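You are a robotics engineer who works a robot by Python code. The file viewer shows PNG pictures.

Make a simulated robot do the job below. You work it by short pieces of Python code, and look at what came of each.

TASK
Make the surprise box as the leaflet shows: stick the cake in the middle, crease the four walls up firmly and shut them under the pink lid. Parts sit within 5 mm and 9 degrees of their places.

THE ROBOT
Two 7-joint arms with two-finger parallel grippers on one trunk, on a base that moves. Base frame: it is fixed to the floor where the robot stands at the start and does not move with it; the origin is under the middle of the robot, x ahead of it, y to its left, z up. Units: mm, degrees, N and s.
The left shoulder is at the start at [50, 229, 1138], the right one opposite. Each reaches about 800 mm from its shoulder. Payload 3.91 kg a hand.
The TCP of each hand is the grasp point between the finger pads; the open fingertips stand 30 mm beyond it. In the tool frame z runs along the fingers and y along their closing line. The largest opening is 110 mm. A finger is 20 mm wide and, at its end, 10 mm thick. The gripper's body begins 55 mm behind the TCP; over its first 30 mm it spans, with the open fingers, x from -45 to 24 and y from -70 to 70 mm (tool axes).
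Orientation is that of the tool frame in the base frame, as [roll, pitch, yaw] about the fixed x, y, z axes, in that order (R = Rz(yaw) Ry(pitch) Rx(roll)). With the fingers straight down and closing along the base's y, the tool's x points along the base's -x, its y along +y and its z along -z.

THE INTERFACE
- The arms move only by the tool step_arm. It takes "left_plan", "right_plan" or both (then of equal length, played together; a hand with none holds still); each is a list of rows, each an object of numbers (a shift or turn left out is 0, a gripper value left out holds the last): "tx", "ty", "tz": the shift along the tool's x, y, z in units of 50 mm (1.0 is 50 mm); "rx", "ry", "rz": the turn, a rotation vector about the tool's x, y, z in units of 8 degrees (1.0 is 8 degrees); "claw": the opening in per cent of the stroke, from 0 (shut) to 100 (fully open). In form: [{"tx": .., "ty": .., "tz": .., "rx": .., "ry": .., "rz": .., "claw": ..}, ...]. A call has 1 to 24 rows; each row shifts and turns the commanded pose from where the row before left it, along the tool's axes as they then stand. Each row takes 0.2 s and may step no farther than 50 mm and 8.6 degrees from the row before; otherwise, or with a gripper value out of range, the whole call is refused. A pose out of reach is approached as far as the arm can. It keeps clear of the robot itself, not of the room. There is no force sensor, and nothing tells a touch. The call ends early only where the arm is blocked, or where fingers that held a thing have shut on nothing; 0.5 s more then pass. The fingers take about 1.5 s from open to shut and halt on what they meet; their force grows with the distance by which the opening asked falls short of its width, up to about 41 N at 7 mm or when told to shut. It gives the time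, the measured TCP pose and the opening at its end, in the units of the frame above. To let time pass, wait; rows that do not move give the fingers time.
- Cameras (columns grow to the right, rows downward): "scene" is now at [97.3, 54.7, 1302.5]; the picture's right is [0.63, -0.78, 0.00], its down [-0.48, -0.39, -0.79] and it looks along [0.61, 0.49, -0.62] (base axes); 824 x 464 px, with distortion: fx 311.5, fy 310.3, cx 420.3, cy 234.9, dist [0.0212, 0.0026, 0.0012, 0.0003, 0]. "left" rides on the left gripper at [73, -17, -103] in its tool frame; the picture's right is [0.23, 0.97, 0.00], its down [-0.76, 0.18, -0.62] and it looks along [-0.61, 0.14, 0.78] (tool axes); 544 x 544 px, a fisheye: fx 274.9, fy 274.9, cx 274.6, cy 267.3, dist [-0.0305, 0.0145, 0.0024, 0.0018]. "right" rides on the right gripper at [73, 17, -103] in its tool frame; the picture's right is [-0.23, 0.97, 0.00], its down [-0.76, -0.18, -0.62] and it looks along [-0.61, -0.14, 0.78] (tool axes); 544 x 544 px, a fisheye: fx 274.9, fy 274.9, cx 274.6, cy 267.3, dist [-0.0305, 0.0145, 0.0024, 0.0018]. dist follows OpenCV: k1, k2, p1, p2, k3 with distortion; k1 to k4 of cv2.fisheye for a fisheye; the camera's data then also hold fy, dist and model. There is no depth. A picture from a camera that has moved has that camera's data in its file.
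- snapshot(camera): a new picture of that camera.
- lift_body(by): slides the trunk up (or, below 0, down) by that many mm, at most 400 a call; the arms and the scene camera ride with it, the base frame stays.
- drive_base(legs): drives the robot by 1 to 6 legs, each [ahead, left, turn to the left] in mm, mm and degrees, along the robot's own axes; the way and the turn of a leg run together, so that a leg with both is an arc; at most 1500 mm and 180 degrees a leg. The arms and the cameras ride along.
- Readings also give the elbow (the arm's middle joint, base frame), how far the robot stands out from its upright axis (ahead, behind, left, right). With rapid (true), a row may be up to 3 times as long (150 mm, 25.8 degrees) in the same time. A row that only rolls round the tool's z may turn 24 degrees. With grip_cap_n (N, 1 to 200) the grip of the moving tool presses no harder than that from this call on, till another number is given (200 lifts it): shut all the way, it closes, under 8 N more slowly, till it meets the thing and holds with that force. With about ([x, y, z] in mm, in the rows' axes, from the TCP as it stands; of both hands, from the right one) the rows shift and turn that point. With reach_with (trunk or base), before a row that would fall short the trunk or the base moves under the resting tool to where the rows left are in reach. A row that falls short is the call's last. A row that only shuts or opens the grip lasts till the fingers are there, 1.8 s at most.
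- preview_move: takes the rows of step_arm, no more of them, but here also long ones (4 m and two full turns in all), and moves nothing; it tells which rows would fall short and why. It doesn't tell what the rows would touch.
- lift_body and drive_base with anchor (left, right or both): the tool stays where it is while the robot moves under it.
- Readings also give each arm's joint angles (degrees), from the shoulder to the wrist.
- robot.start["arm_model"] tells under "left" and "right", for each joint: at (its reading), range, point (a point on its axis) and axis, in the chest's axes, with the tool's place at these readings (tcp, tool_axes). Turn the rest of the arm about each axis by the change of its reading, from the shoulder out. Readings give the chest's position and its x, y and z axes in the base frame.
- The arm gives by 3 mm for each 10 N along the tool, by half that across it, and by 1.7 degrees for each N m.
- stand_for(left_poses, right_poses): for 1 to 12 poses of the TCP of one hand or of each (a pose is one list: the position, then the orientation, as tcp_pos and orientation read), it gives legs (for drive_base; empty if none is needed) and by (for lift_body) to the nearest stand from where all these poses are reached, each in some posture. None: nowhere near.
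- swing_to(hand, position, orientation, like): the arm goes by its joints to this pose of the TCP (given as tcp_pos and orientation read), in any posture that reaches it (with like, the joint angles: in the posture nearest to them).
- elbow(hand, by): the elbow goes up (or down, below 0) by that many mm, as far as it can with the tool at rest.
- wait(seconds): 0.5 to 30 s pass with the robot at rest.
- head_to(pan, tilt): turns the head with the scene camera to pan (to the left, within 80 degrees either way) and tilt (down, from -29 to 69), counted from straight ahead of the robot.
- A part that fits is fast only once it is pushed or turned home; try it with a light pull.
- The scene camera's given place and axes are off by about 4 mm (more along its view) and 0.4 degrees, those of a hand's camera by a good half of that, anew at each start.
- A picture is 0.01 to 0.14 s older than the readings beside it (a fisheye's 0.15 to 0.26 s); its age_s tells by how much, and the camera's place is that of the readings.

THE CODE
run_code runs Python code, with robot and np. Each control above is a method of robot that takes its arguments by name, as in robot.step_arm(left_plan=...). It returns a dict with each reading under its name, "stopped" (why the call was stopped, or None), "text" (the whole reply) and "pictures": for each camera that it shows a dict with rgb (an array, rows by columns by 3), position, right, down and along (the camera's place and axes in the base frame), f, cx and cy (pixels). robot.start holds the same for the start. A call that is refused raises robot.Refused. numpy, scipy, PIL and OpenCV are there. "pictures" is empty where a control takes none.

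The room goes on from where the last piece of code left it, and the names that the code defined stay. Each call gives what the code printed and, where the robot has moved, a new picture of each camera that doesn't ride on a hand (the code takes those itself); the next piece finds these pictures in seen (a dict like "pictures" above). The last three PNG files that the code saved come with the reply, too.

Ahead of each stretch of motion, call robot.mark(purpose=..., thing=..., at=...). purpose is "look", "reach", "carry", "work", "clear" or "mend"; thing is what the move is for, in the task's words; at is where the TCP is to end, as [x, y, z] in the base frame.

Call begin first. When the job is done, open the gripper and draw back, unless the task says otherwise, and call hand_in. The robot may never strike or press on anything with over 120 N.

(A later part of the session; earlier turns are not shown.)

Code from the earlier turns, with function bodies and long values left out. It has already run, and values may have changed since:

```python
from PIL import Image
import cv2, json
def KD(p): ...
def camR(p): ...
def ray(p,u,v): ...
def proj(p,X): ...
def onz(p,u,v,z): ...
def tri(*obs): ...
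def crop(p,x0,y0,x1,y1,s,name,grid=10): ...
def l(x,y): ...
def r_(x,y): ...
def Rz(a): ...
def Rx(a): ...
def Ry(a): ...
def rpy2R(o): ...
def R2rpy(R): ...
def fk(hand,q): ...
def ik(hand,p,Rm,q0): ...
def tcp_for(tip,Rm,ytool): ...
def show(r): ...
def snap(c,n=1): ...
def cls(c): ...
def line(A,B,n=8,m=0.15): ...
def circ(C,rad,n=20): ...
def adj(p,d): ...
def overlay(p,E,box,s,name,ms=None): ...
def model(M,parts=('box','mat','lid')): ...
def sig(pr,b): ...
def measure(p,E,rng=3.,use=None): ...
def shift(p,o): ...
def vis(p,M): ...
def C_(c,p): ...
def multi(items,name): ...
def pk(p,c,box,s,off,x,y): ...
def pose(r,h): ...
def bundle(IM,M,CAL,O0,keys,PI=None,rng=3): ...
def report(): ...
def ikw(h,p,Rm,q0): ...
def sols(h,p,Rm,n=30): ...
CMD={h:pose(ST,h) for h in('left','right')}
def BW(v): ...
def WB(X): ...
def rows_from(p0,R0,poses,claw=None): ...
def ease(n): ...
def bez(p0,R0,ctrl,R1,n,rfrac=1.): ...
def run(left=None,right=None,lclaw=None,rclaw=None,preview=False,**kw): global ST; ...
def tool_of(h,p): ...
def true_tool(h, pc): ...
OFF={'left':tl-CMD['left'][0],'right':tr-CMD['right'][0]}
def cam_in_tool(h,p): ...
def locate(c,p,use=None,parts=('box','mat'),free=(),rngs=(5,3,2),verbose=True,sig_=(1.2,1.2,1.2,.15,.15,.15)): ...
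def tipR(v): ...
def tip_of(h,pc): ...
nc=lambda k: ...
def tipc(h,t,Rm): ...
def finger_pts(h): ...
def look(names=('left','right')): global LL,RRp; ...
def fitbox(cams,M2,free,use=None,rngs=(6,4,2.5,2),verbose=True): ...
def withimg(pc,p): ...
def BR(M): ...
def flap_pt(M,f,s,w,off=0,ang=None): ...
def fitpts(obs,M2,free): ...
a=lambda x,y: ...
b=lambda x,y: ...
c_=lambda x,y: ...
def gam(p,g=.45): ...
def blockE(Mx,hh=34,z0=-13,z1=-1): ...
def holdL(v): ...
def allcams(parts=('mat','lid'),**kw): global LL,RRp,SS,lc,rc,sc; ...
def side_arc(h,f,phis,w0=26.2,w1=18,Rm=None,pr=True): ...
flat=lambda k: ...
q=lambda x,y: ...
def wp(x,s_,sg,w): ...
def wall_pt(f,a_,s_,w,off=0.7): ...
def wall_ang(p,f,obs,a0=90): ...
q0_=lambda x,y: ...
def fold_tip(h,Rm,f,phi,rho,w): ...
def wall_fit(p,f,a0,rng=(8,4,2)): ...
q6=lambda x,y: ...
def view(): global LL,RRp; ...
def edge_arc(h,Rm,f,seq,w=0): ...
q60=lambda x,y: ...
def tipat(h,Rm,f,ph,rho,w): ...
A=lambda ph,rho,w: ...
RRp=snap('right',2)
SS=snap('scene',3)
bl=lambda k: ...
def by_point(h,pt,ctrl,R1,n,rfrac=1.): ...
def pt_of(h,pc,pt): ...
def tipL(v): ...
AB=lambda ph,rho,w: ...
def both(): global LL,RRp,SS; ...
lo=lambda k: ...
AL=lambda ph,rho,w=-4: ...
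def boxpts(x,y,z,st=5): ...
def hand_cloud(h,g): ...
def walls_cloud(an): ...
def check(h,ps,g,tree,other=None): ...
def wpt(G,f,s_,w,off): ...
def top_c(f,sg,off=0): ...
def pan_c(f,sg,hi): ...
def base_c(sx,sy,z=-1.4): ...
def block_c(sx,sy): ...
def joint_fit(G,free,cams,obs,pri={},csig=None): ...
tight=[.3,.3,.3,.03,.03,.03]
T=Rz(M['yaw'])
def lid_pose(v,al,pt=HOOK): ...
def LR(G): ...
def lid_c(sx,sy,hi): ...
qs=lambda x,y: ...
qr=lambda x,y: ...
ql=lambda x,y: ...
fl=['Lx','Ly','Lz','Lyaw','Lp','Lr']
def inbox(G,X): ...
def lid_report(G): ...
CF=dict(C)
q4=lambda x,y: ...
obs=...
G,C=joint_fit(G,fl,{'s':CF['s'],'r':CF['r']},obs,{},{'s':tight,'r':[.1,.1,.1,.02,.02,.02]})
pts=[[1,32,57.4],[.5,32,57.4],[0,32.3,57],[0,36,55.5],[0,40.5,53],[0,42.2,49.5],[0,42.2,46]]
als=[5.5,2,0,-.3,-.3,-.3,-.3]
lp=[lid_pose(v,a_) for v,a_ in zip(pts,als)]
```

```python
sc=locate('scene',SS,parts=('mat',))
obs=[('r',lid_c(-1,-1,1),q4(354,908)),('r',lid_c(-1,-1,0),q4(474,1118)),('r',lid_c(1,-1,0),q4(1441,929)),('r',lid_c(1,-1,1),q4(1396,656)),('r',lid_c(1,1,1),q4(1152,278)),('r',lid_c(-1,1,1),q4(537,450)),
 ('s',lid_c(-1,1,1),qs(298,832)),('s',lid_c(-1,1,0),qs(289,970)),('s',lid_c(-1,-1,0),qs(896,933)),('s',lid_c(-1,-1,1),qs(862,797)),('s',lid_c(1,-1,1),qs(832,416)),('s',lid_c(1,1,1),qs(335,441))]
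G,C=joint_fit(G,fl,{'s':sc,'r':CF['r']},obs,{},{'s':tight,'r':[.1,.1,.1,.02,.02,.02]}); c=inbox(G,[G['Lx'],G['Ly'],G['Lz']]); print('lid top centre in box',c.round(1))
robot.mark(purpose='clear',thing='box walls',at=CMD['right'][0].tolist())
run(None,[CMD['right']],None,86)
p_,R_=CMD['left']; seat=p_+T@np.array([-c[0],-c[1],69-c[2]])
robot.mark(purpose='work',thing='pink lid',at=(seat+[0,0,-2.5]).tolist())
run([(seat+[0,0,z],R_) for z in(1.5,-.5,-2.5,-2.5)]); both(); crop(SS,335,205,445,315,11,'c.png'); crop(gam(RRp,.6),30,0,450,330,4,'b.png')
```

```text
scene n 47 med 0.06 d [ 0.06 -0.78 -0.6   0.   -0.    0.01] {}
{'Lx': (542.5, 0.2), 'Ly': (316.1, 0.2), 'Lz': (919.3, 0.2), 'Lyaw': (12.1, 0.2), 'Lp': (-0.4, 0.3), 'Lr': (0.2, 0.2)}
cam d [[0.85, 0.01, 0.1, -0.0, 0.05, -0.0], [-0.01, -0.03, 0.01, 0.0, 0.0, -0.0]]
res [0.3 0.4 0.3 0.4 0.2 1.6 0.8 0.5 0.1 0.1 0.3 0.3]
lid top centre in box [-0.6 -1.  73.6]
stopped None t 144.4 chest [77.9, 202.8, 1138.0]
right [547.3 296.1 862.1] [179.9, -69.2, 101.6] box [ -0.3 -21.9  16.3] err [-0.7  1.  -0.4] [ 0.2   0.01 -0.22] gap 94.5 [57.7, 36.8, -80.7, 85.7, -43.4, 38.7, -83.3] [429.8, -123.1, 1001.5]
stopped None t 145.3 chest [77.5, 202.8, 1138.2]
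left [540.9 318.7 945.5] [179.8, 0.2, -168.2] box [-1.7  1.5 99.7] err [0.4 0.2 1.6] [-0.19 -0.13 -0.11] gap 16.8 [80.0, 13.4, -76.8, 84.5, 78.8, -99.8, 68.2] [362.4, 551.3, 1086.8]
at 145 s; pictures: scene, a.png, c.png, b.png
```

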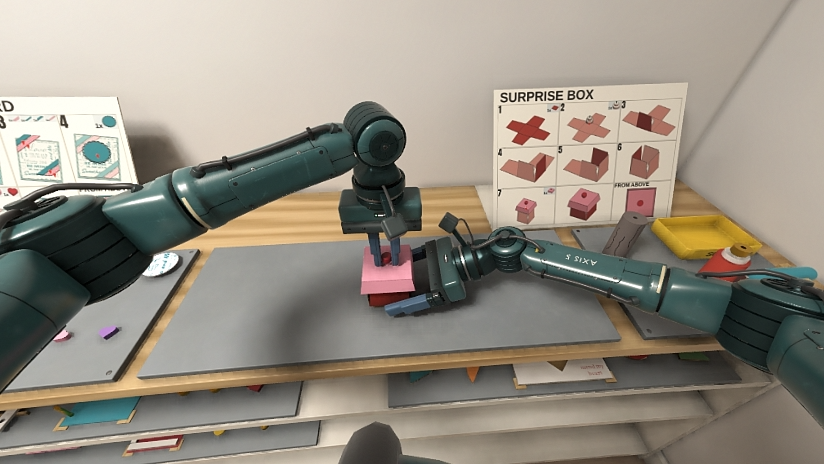

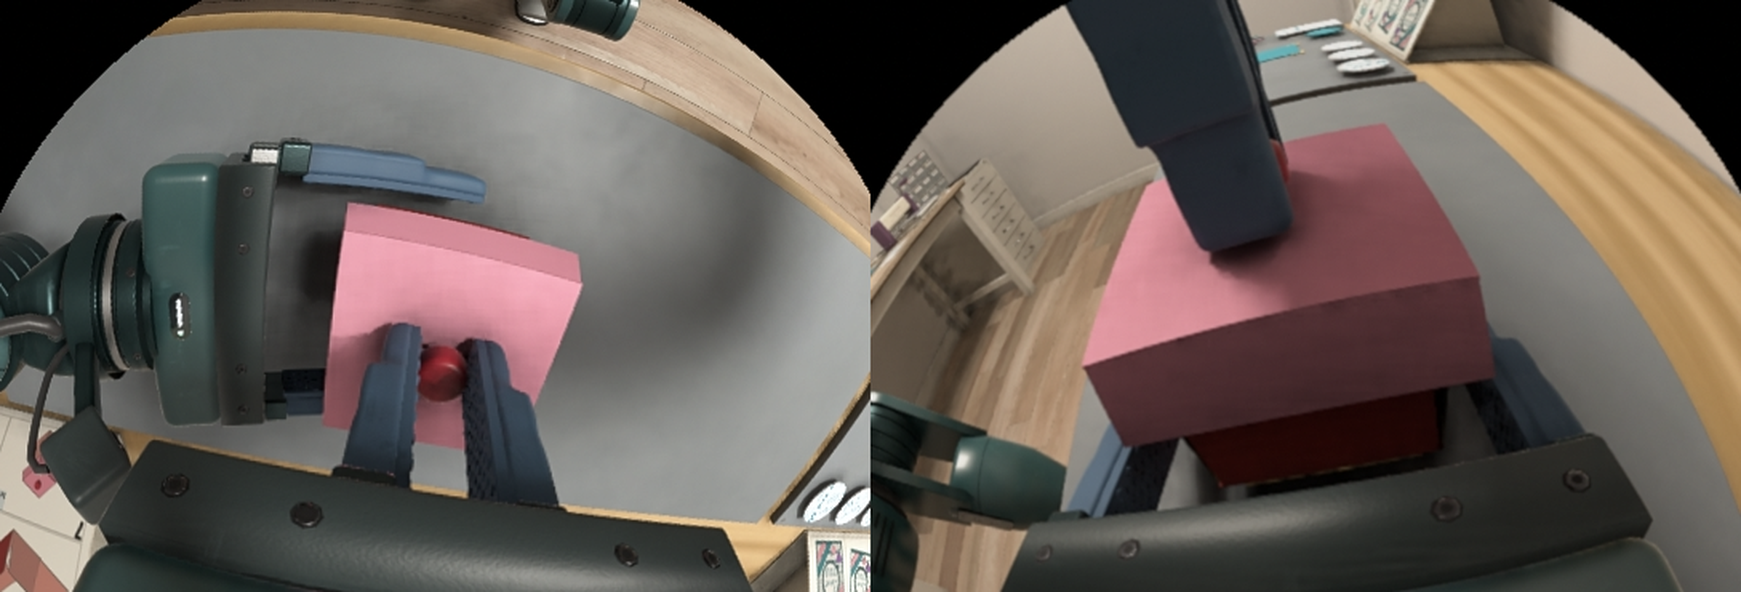

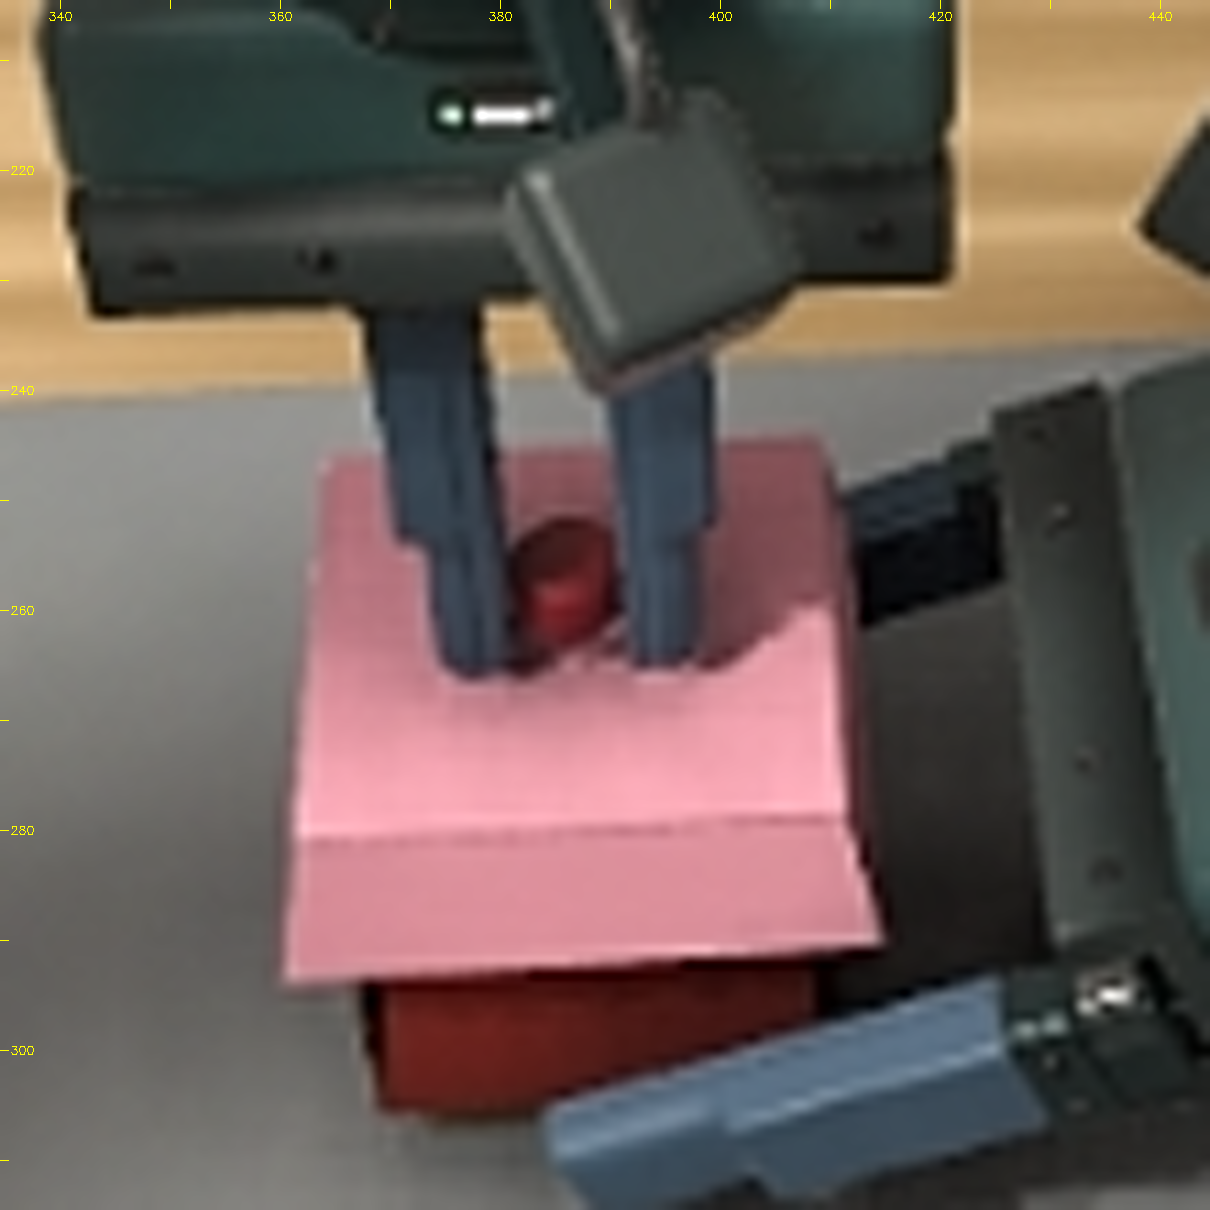

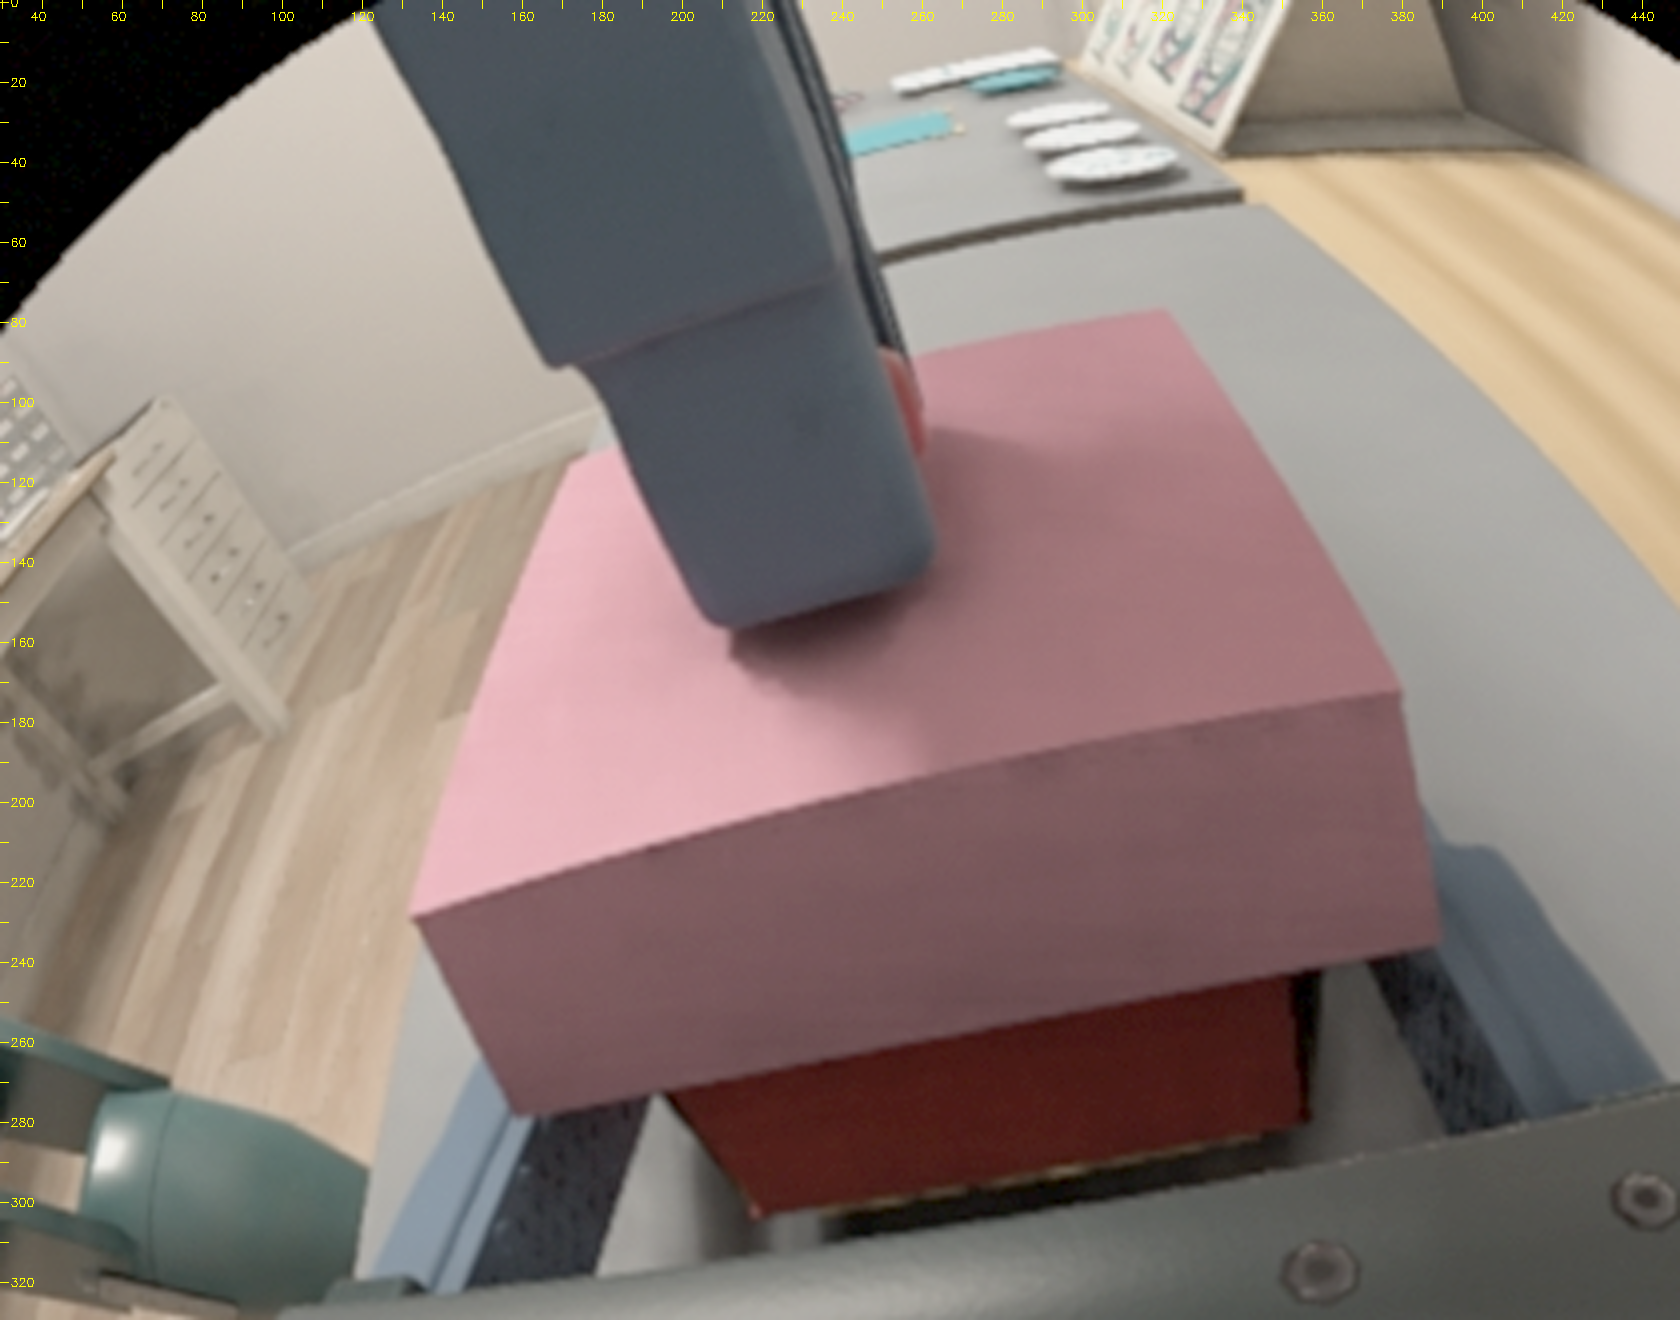

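```python
obs=[('r',lid_c(-1,-1,1),q4(410,918)),('r',lid_c(-1,-1,0),q4(516,1119)),('r',lid_c(1,-1,0),q4(1443,945)),('r',lid_c(1,-1,1),q4(1403,689)),('r',lid_c(1,1,1),q4(1167,308)),('r',lid_c(-1,1,1),q4(569,463)),
 ('s',lid_c(-1,1,1),qs(293,841)),('s',lid_c(-1,1,0),qs(282,986)),('s',lid_c(-1,-1,0),qs(887,944)),('s',lid_c(-1,-1,1),qs(850,813)),('s',lid_c(1,-1,1),qs(821,435)),('s',lid_c(1,1,1),qs(326,458))]
sc=locate('scene',SS,parts=('mat',))
G,C=joint_fit(G,fl,{'s':sc,'r':CF['r']},obs,{},{'s':tight,'r':[.1,.1,.1,.02,.02,.02]}); print('lid top centre in box',inbox(G,[G['Lx'],G['Ly'],G['Lz']]).round(1))
Rs,Ss=RRp,SS
robot.mark(purpose='work',thing='pink lid',at=(seat+[0,0,2]).tolist())
run([(seat+[0,0,z],R_) for z in(-4.8,-4.8,-4.8,-1.5,1,2)]); both()
multi([(gam(Rs,.5),(180,230,380,320),8)],'b.png'); A_=np.array(Image.open('b.png')); multi([(gam(RRp,.5),(180,230,380,320),8)],'b.png'); Image.fromarray(np.vstack([A_,np.array(Image.open('b.png'))])).save('b.png')
multi([(gam(Ss,.6),(355,275,405,315),16),(gam(SS,.6),(355,275,405,315),16)],'c.png')
```

```text
scene n 46 med 0.06 d [ 0.09 -0.73 -0.62  0.   -0.    0.01] {}
{'Lx': (543.7, 0.2), 'Ly': (318.6, 0.2), 'Lz': (914.4, 0.2), 'Lyaw': (12.1, 0.2), 'Lp': (-0.1, 0.3), 'Lr': (0.2, 0.2)}
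cam d [[0.54, 0.01, 0.11, -0.0, 0.05, -0.0], [-0.01, -0.03, 0.01, 0.0, -0.0, -0.0]]
res [0.5 0.4 0.8 0.2 0.2 0.7 0.6 0.7 0.4 0.3 0.2 0.4]
lid top centre in box [ 1.1  1.1 68.6]
stopped None t 147.1 chest [77.9, 202.8, 1138.0]
left [539.9 319.5 947.7] [179.7, 0.0, -168.2] box [ -2.5   2.5 101.9] err [-0.6  1.  -0.7] [-0.13  0.09 -0.11] gap 16.8 [80.1, 13.4, -76.5, 84.8, 79.0, -100.2, 68.5] [362.4, 551.3, 1086.8]
at 147 s; pictures: scene, a.png, b.png, c.png
```

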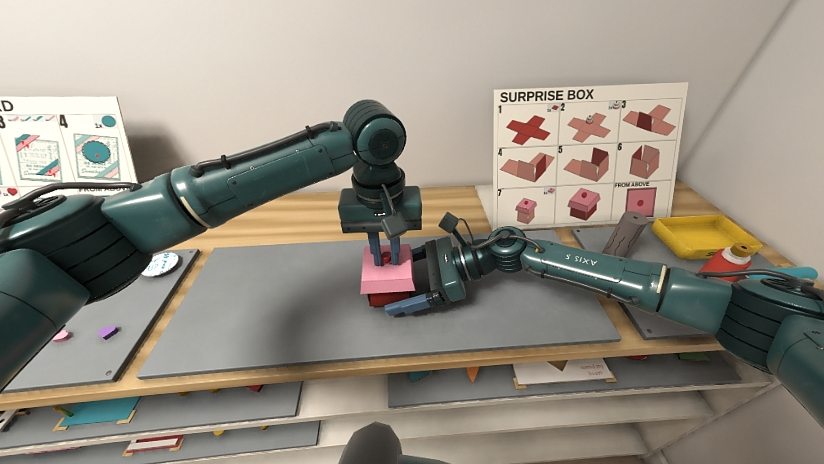

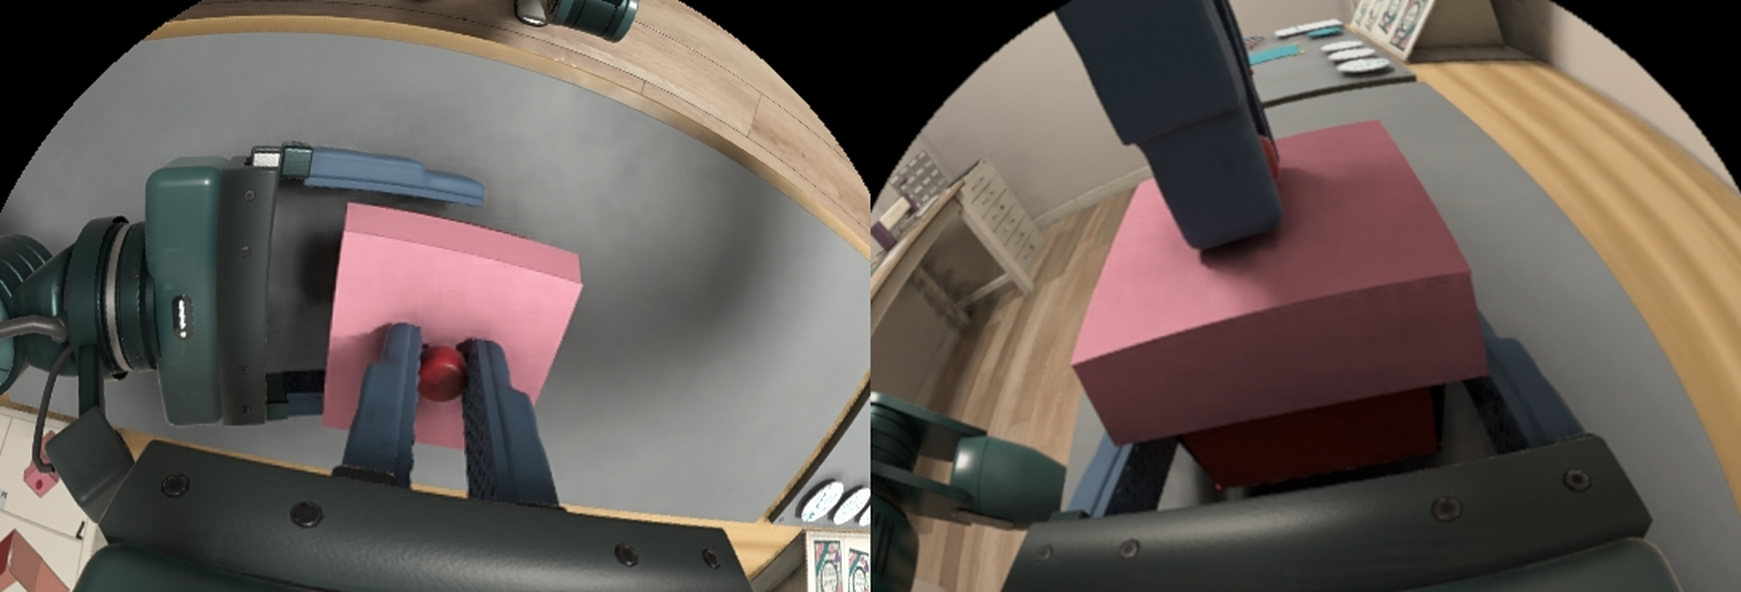

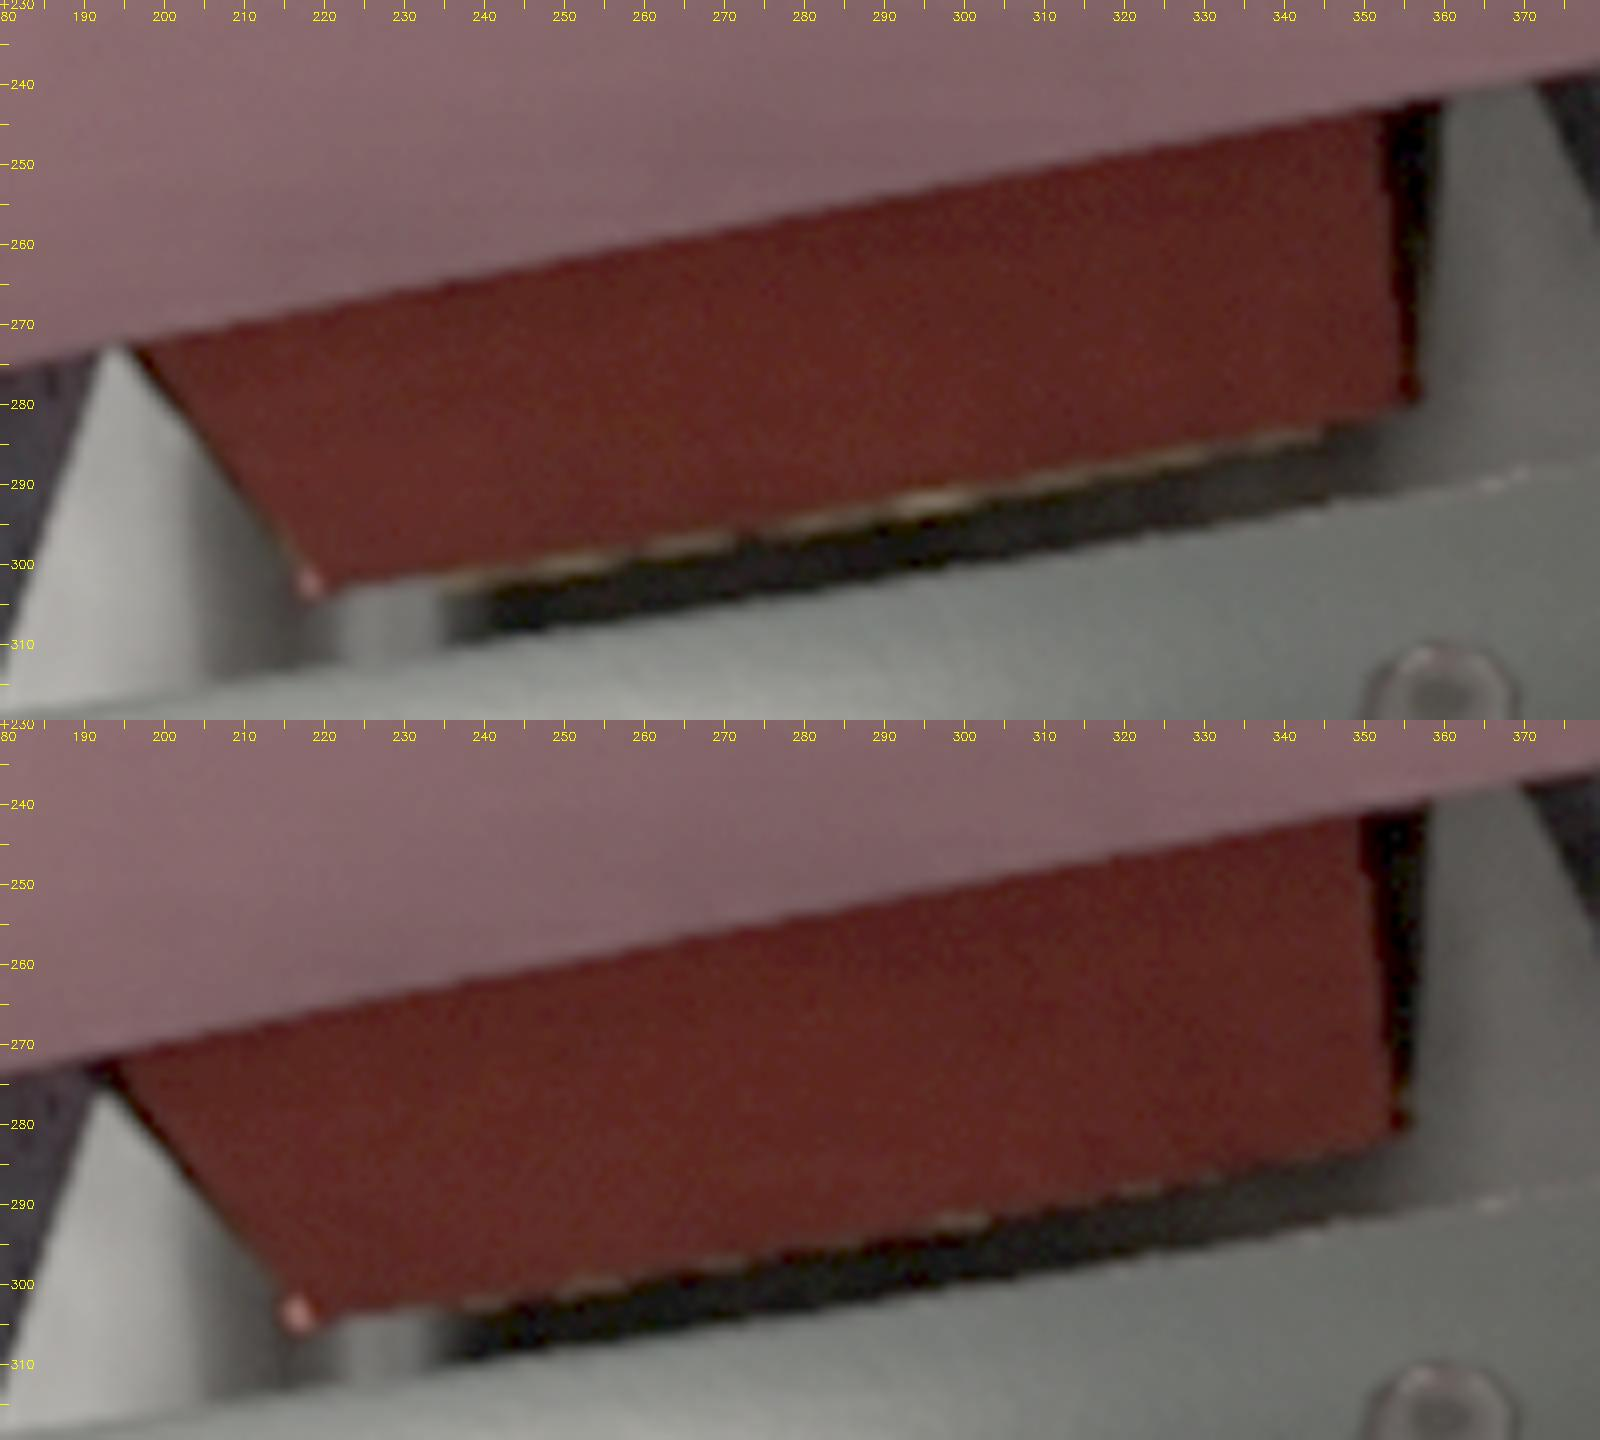

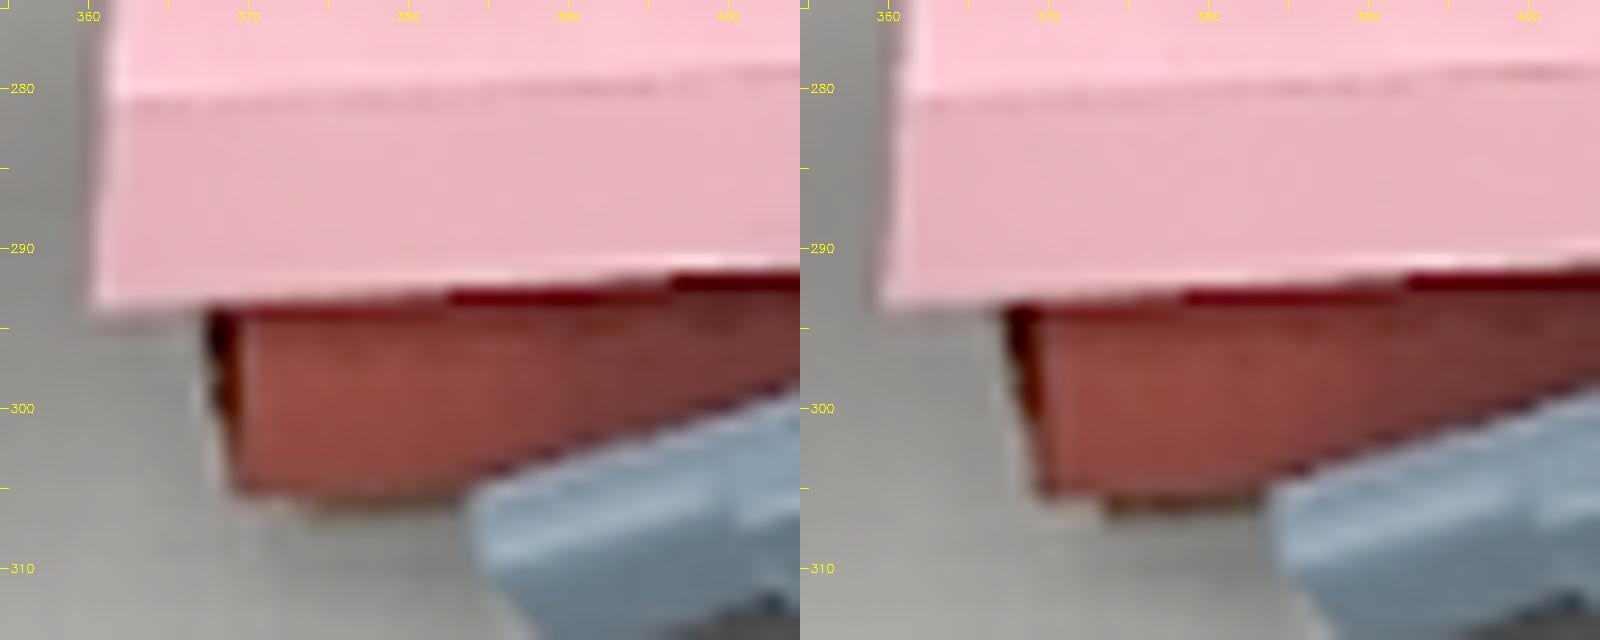

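```python
sc1=locate('scene',Ss,parts=('mat',)); sc2=locate('scene',SS,parts=('mat',))
def shiftof(a,b,box):
    x0,y0,x1,y1=box; A=cv2.cvtColor(gam(a,.6)['rgb'],cv2.COLOR_RGB2GRAY).astype(np.float32); B=cv2.cvtColor(gam(b,.6)['rgb'],cv2.COLOR_RGB2GRAY).astype(np.float32)
    W=np.array([[1,0,x0],[0,1,y0]],np.float32); _,W=cv2.findTransformECC(A[y0:y1,x0:x1],B,W,cv2.MOTION_TRANSLATION,(3,100,1e-6),None,3); return (W[:,2]-[x0,y0]).round(2)
print('right cam bg',shiftof(Rs,RRp,(280,5,400,60)),shiftof(Rs,RRp,(420,100,520,260)))
print('scene bg',shiftof(Ss,SS,(490,100,680,230)),shiftof(Ss,SS,(130,330,400,400)))
d_s=shiftof(Ss,SS,(364,299,372,309)); print('scene base corner',d_s,'lid',shiftof(Ss,SS,(355,284,366,298)))
d1=shiftof(Rs,RRp,(208,292,228,308)); d2=shiftof(Rs,RRp,(346,268,366,286)); print('right base corners',d1,d2)
for nm,p,X in(('s FL',sc1,base_c(-1,1)(G)),('r FR',CF['r'],base_c(-1,-1)(G)),('r BR',CF['r'],base_c(1,-1)(G))):
    print(nm,[(proj(p,X+T@e)-proj(p,X))[0].round(2).tolist() for e in np.eye(3)])
crop(gam(RRp,.6),30,0,450,330,4,'b.png'); crop(SS,335,205,445,315,11,'c.png')
```

```text
scene n 46 med 0.06 d [ 0.09 -0.73 -0.62  0.   -0.    0.01] {}
scene n 47 med 0.05 d [ 0.12 -0.79 -0.6   0.   -0.    0.02] {}
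right cam bg [0.03 0.05] [-0.04  0.02]
scene bg [ 0.13 -0.15] [-0.17  0.07]
scene base corner [ 0.26 -0.05] lid [-0.36 -0.22]
right base corners [-0.52  1.65] [-1.04  1.55]
s FL [[0.02, -0.48], [-0.59, 0.04], [-0.06, -0.34]]
r FR [[1.75, -0.27], [0.01, -1.74], [-0.75, -0.72]]
r BR [[1.94, -0.38], [-0.45, -1.78], [0.11, -0.92]]
at 147 s; pictures: b.png, c.png
```

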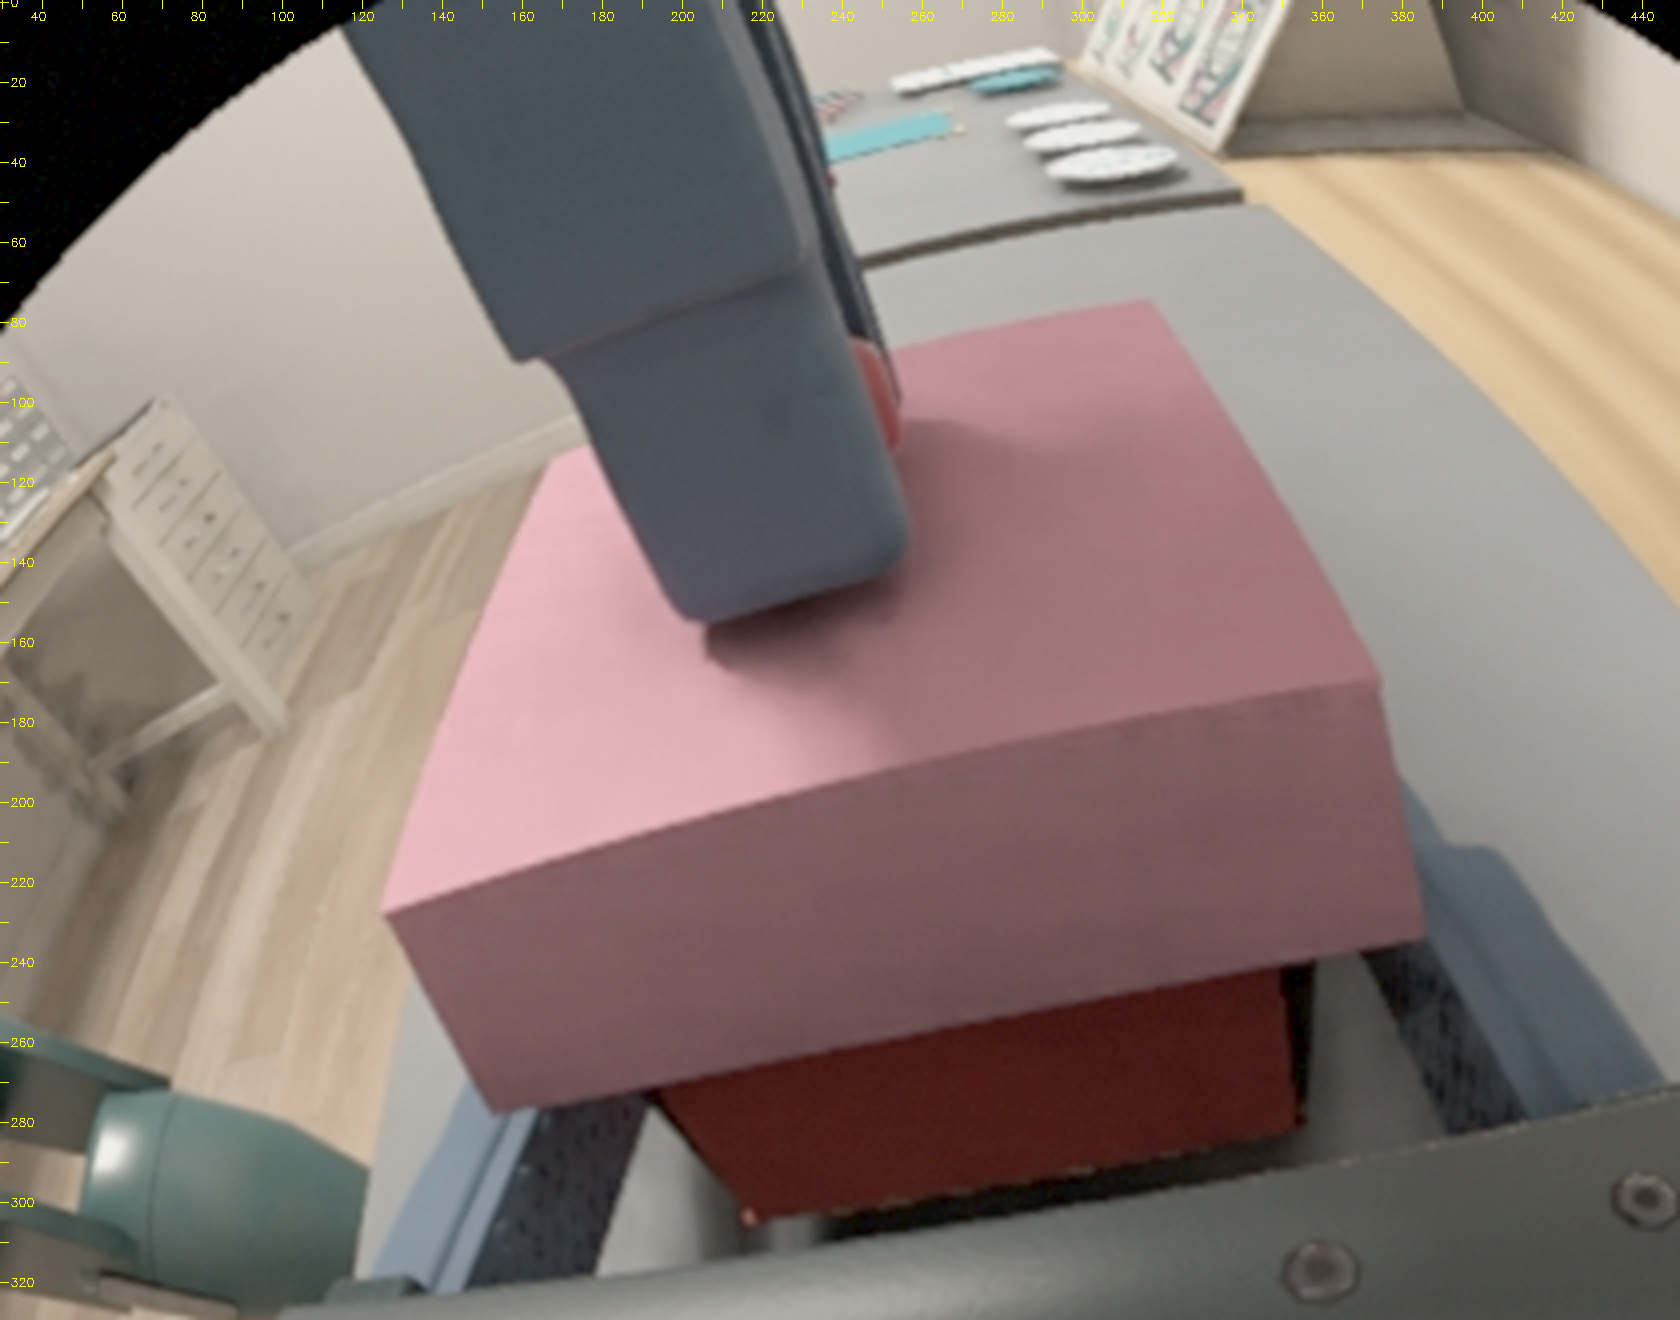

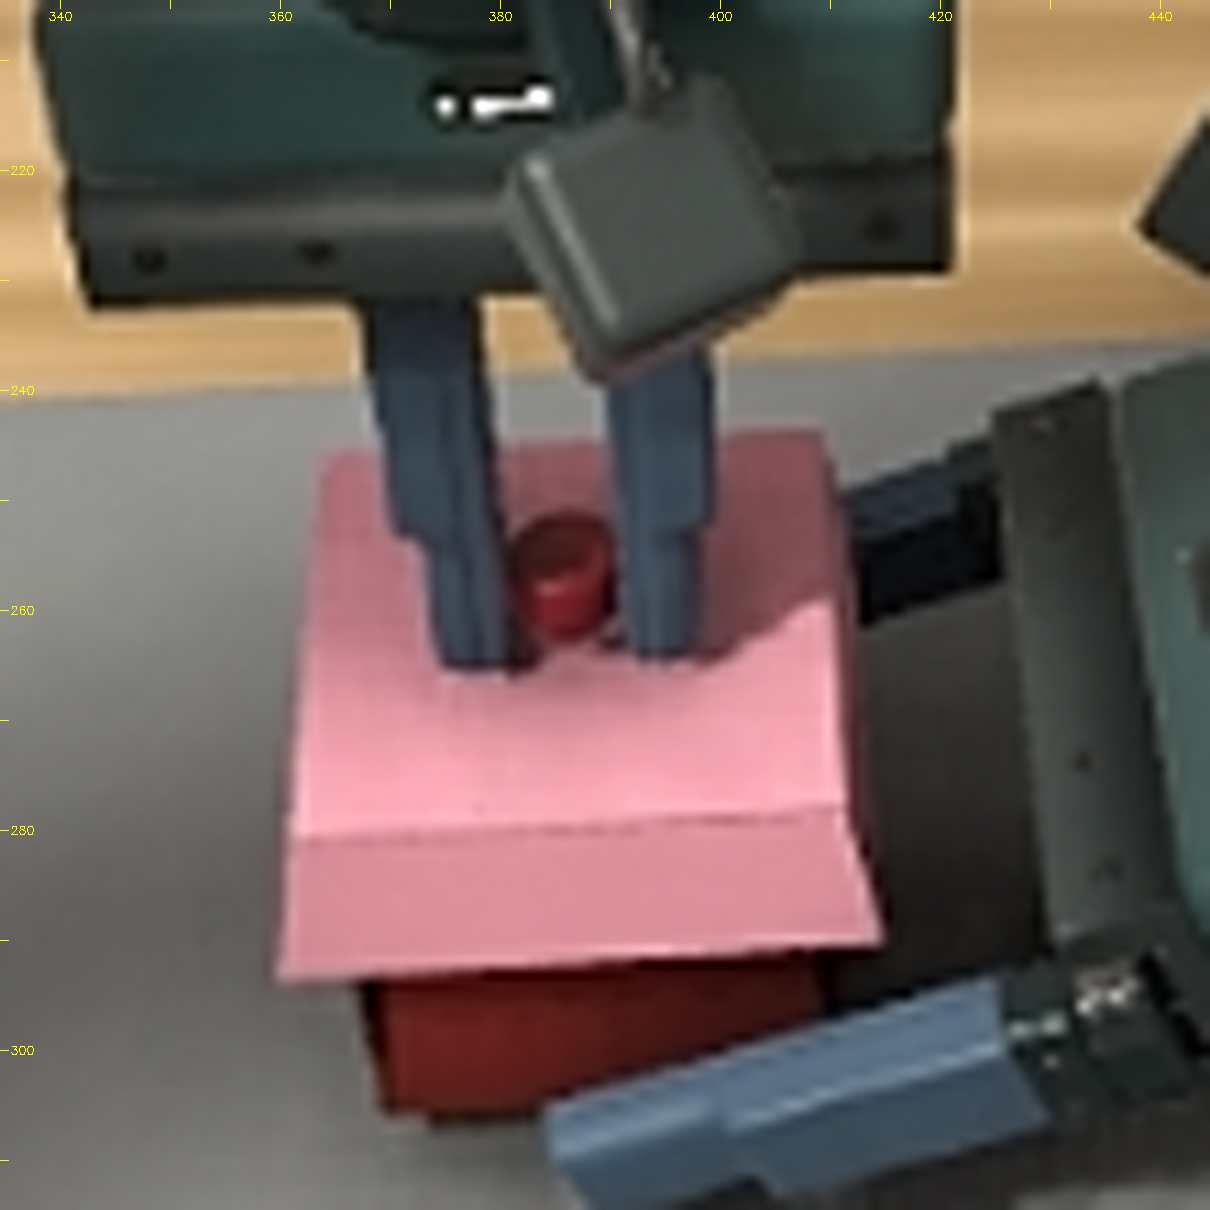

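```python
seat2=seat+T@np.array([-.5,-2,0])
robot.mark(purpose='work',thing='pink lid',at=(seat2+[0,0,-4]).tolist())
run([(seat2+[0,0,z],R_) for z in(1,-1.5,-4,-4,-1)])
robot.mark(purpose='clear',thing='pink lid',at=(seat2+T@np.array([10,110,75])).tolist())
run([CMD['left']],None,32,None,grip_cap_n=200)
n=9; p_=CMD['left'][0]
lp=bez(p_,R_,[p_+[0,0,60],p_+T@np.array([5,50,72]),p_+T@np.array([10,110,75])],R_,n)
p2,R2_=CMD['right']; rp=bez(p2,R2_,[p2+T@np.array([0,-80,0]),p2+T@np.array([0,-150,35])],R2_,n)
run(lp,rp,[32,40,55,70,85]+[100]*4,100,grip_cap_n=200)
robot.wait(seconds=3)
both(); crop(SS,335,205,445,315,11,'c.png'); crop(gam(RRp,.6),170,0,350,160,8,'b.png')
```

```text
stopped None t 148.5 chest [77.9, 202.8, 1137.9]
left [539.9 317.1 946.9] [179.7, 0.1, -168.2] box [-3.100e+00  1.000e-01  1.011e+02] err [-0.5  0.6  1.5] [-0.11 -0.01 -0.11] gap 16.8 [79.9, 13.0, -76.6, 84.6, 78.8, -100.1, 68.7] [360.5, 553.3, 1088.7]
stopped None t 149.1 chest [77.9, 202.8, 1138.0]
left [540.3 316.6 945.7] [179.7, 0.0, -168.2] box [-2.8 -0.4 99.9] err [-0.1  0.1  0.3] [-0.13  0.09 -0.11] gap 34.9 [79.8, 13.0, -76.6, 84.7, 78.7, -100.0, 68.7] [360.5, 553.3, 1088.7]
stopped None t 151.3 chest [77.9, 202.8, 1137.6]
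left [ 528.5  427.8 1019.1] [179.8, -0.2, -168.2] box [  9.2 110.7 173.3] err [ 1.6  1.7 -1.3] [-0.27  0.26 -0.11] gap 109.7 [92.1, 30.0, -80.0, 90.5, 92.1, -101.2, 60.1] [315.4, 631.8, 1149.8]
right [579.7 150.  897.2] [-179.9, -69.1, 101.5] box [   0.5 -171.6   51.4] err [ 0.   1.5 -0.3] [ 0.09  0.06 -0.13] gap 110.1 [56.6, 55.1, -73.5, 86.7, -35.2, 56.1, -91.1] [389.7, -210.3, 1034.8]
at 154 s; pictures: scene, a.png, c.png, b.png
```

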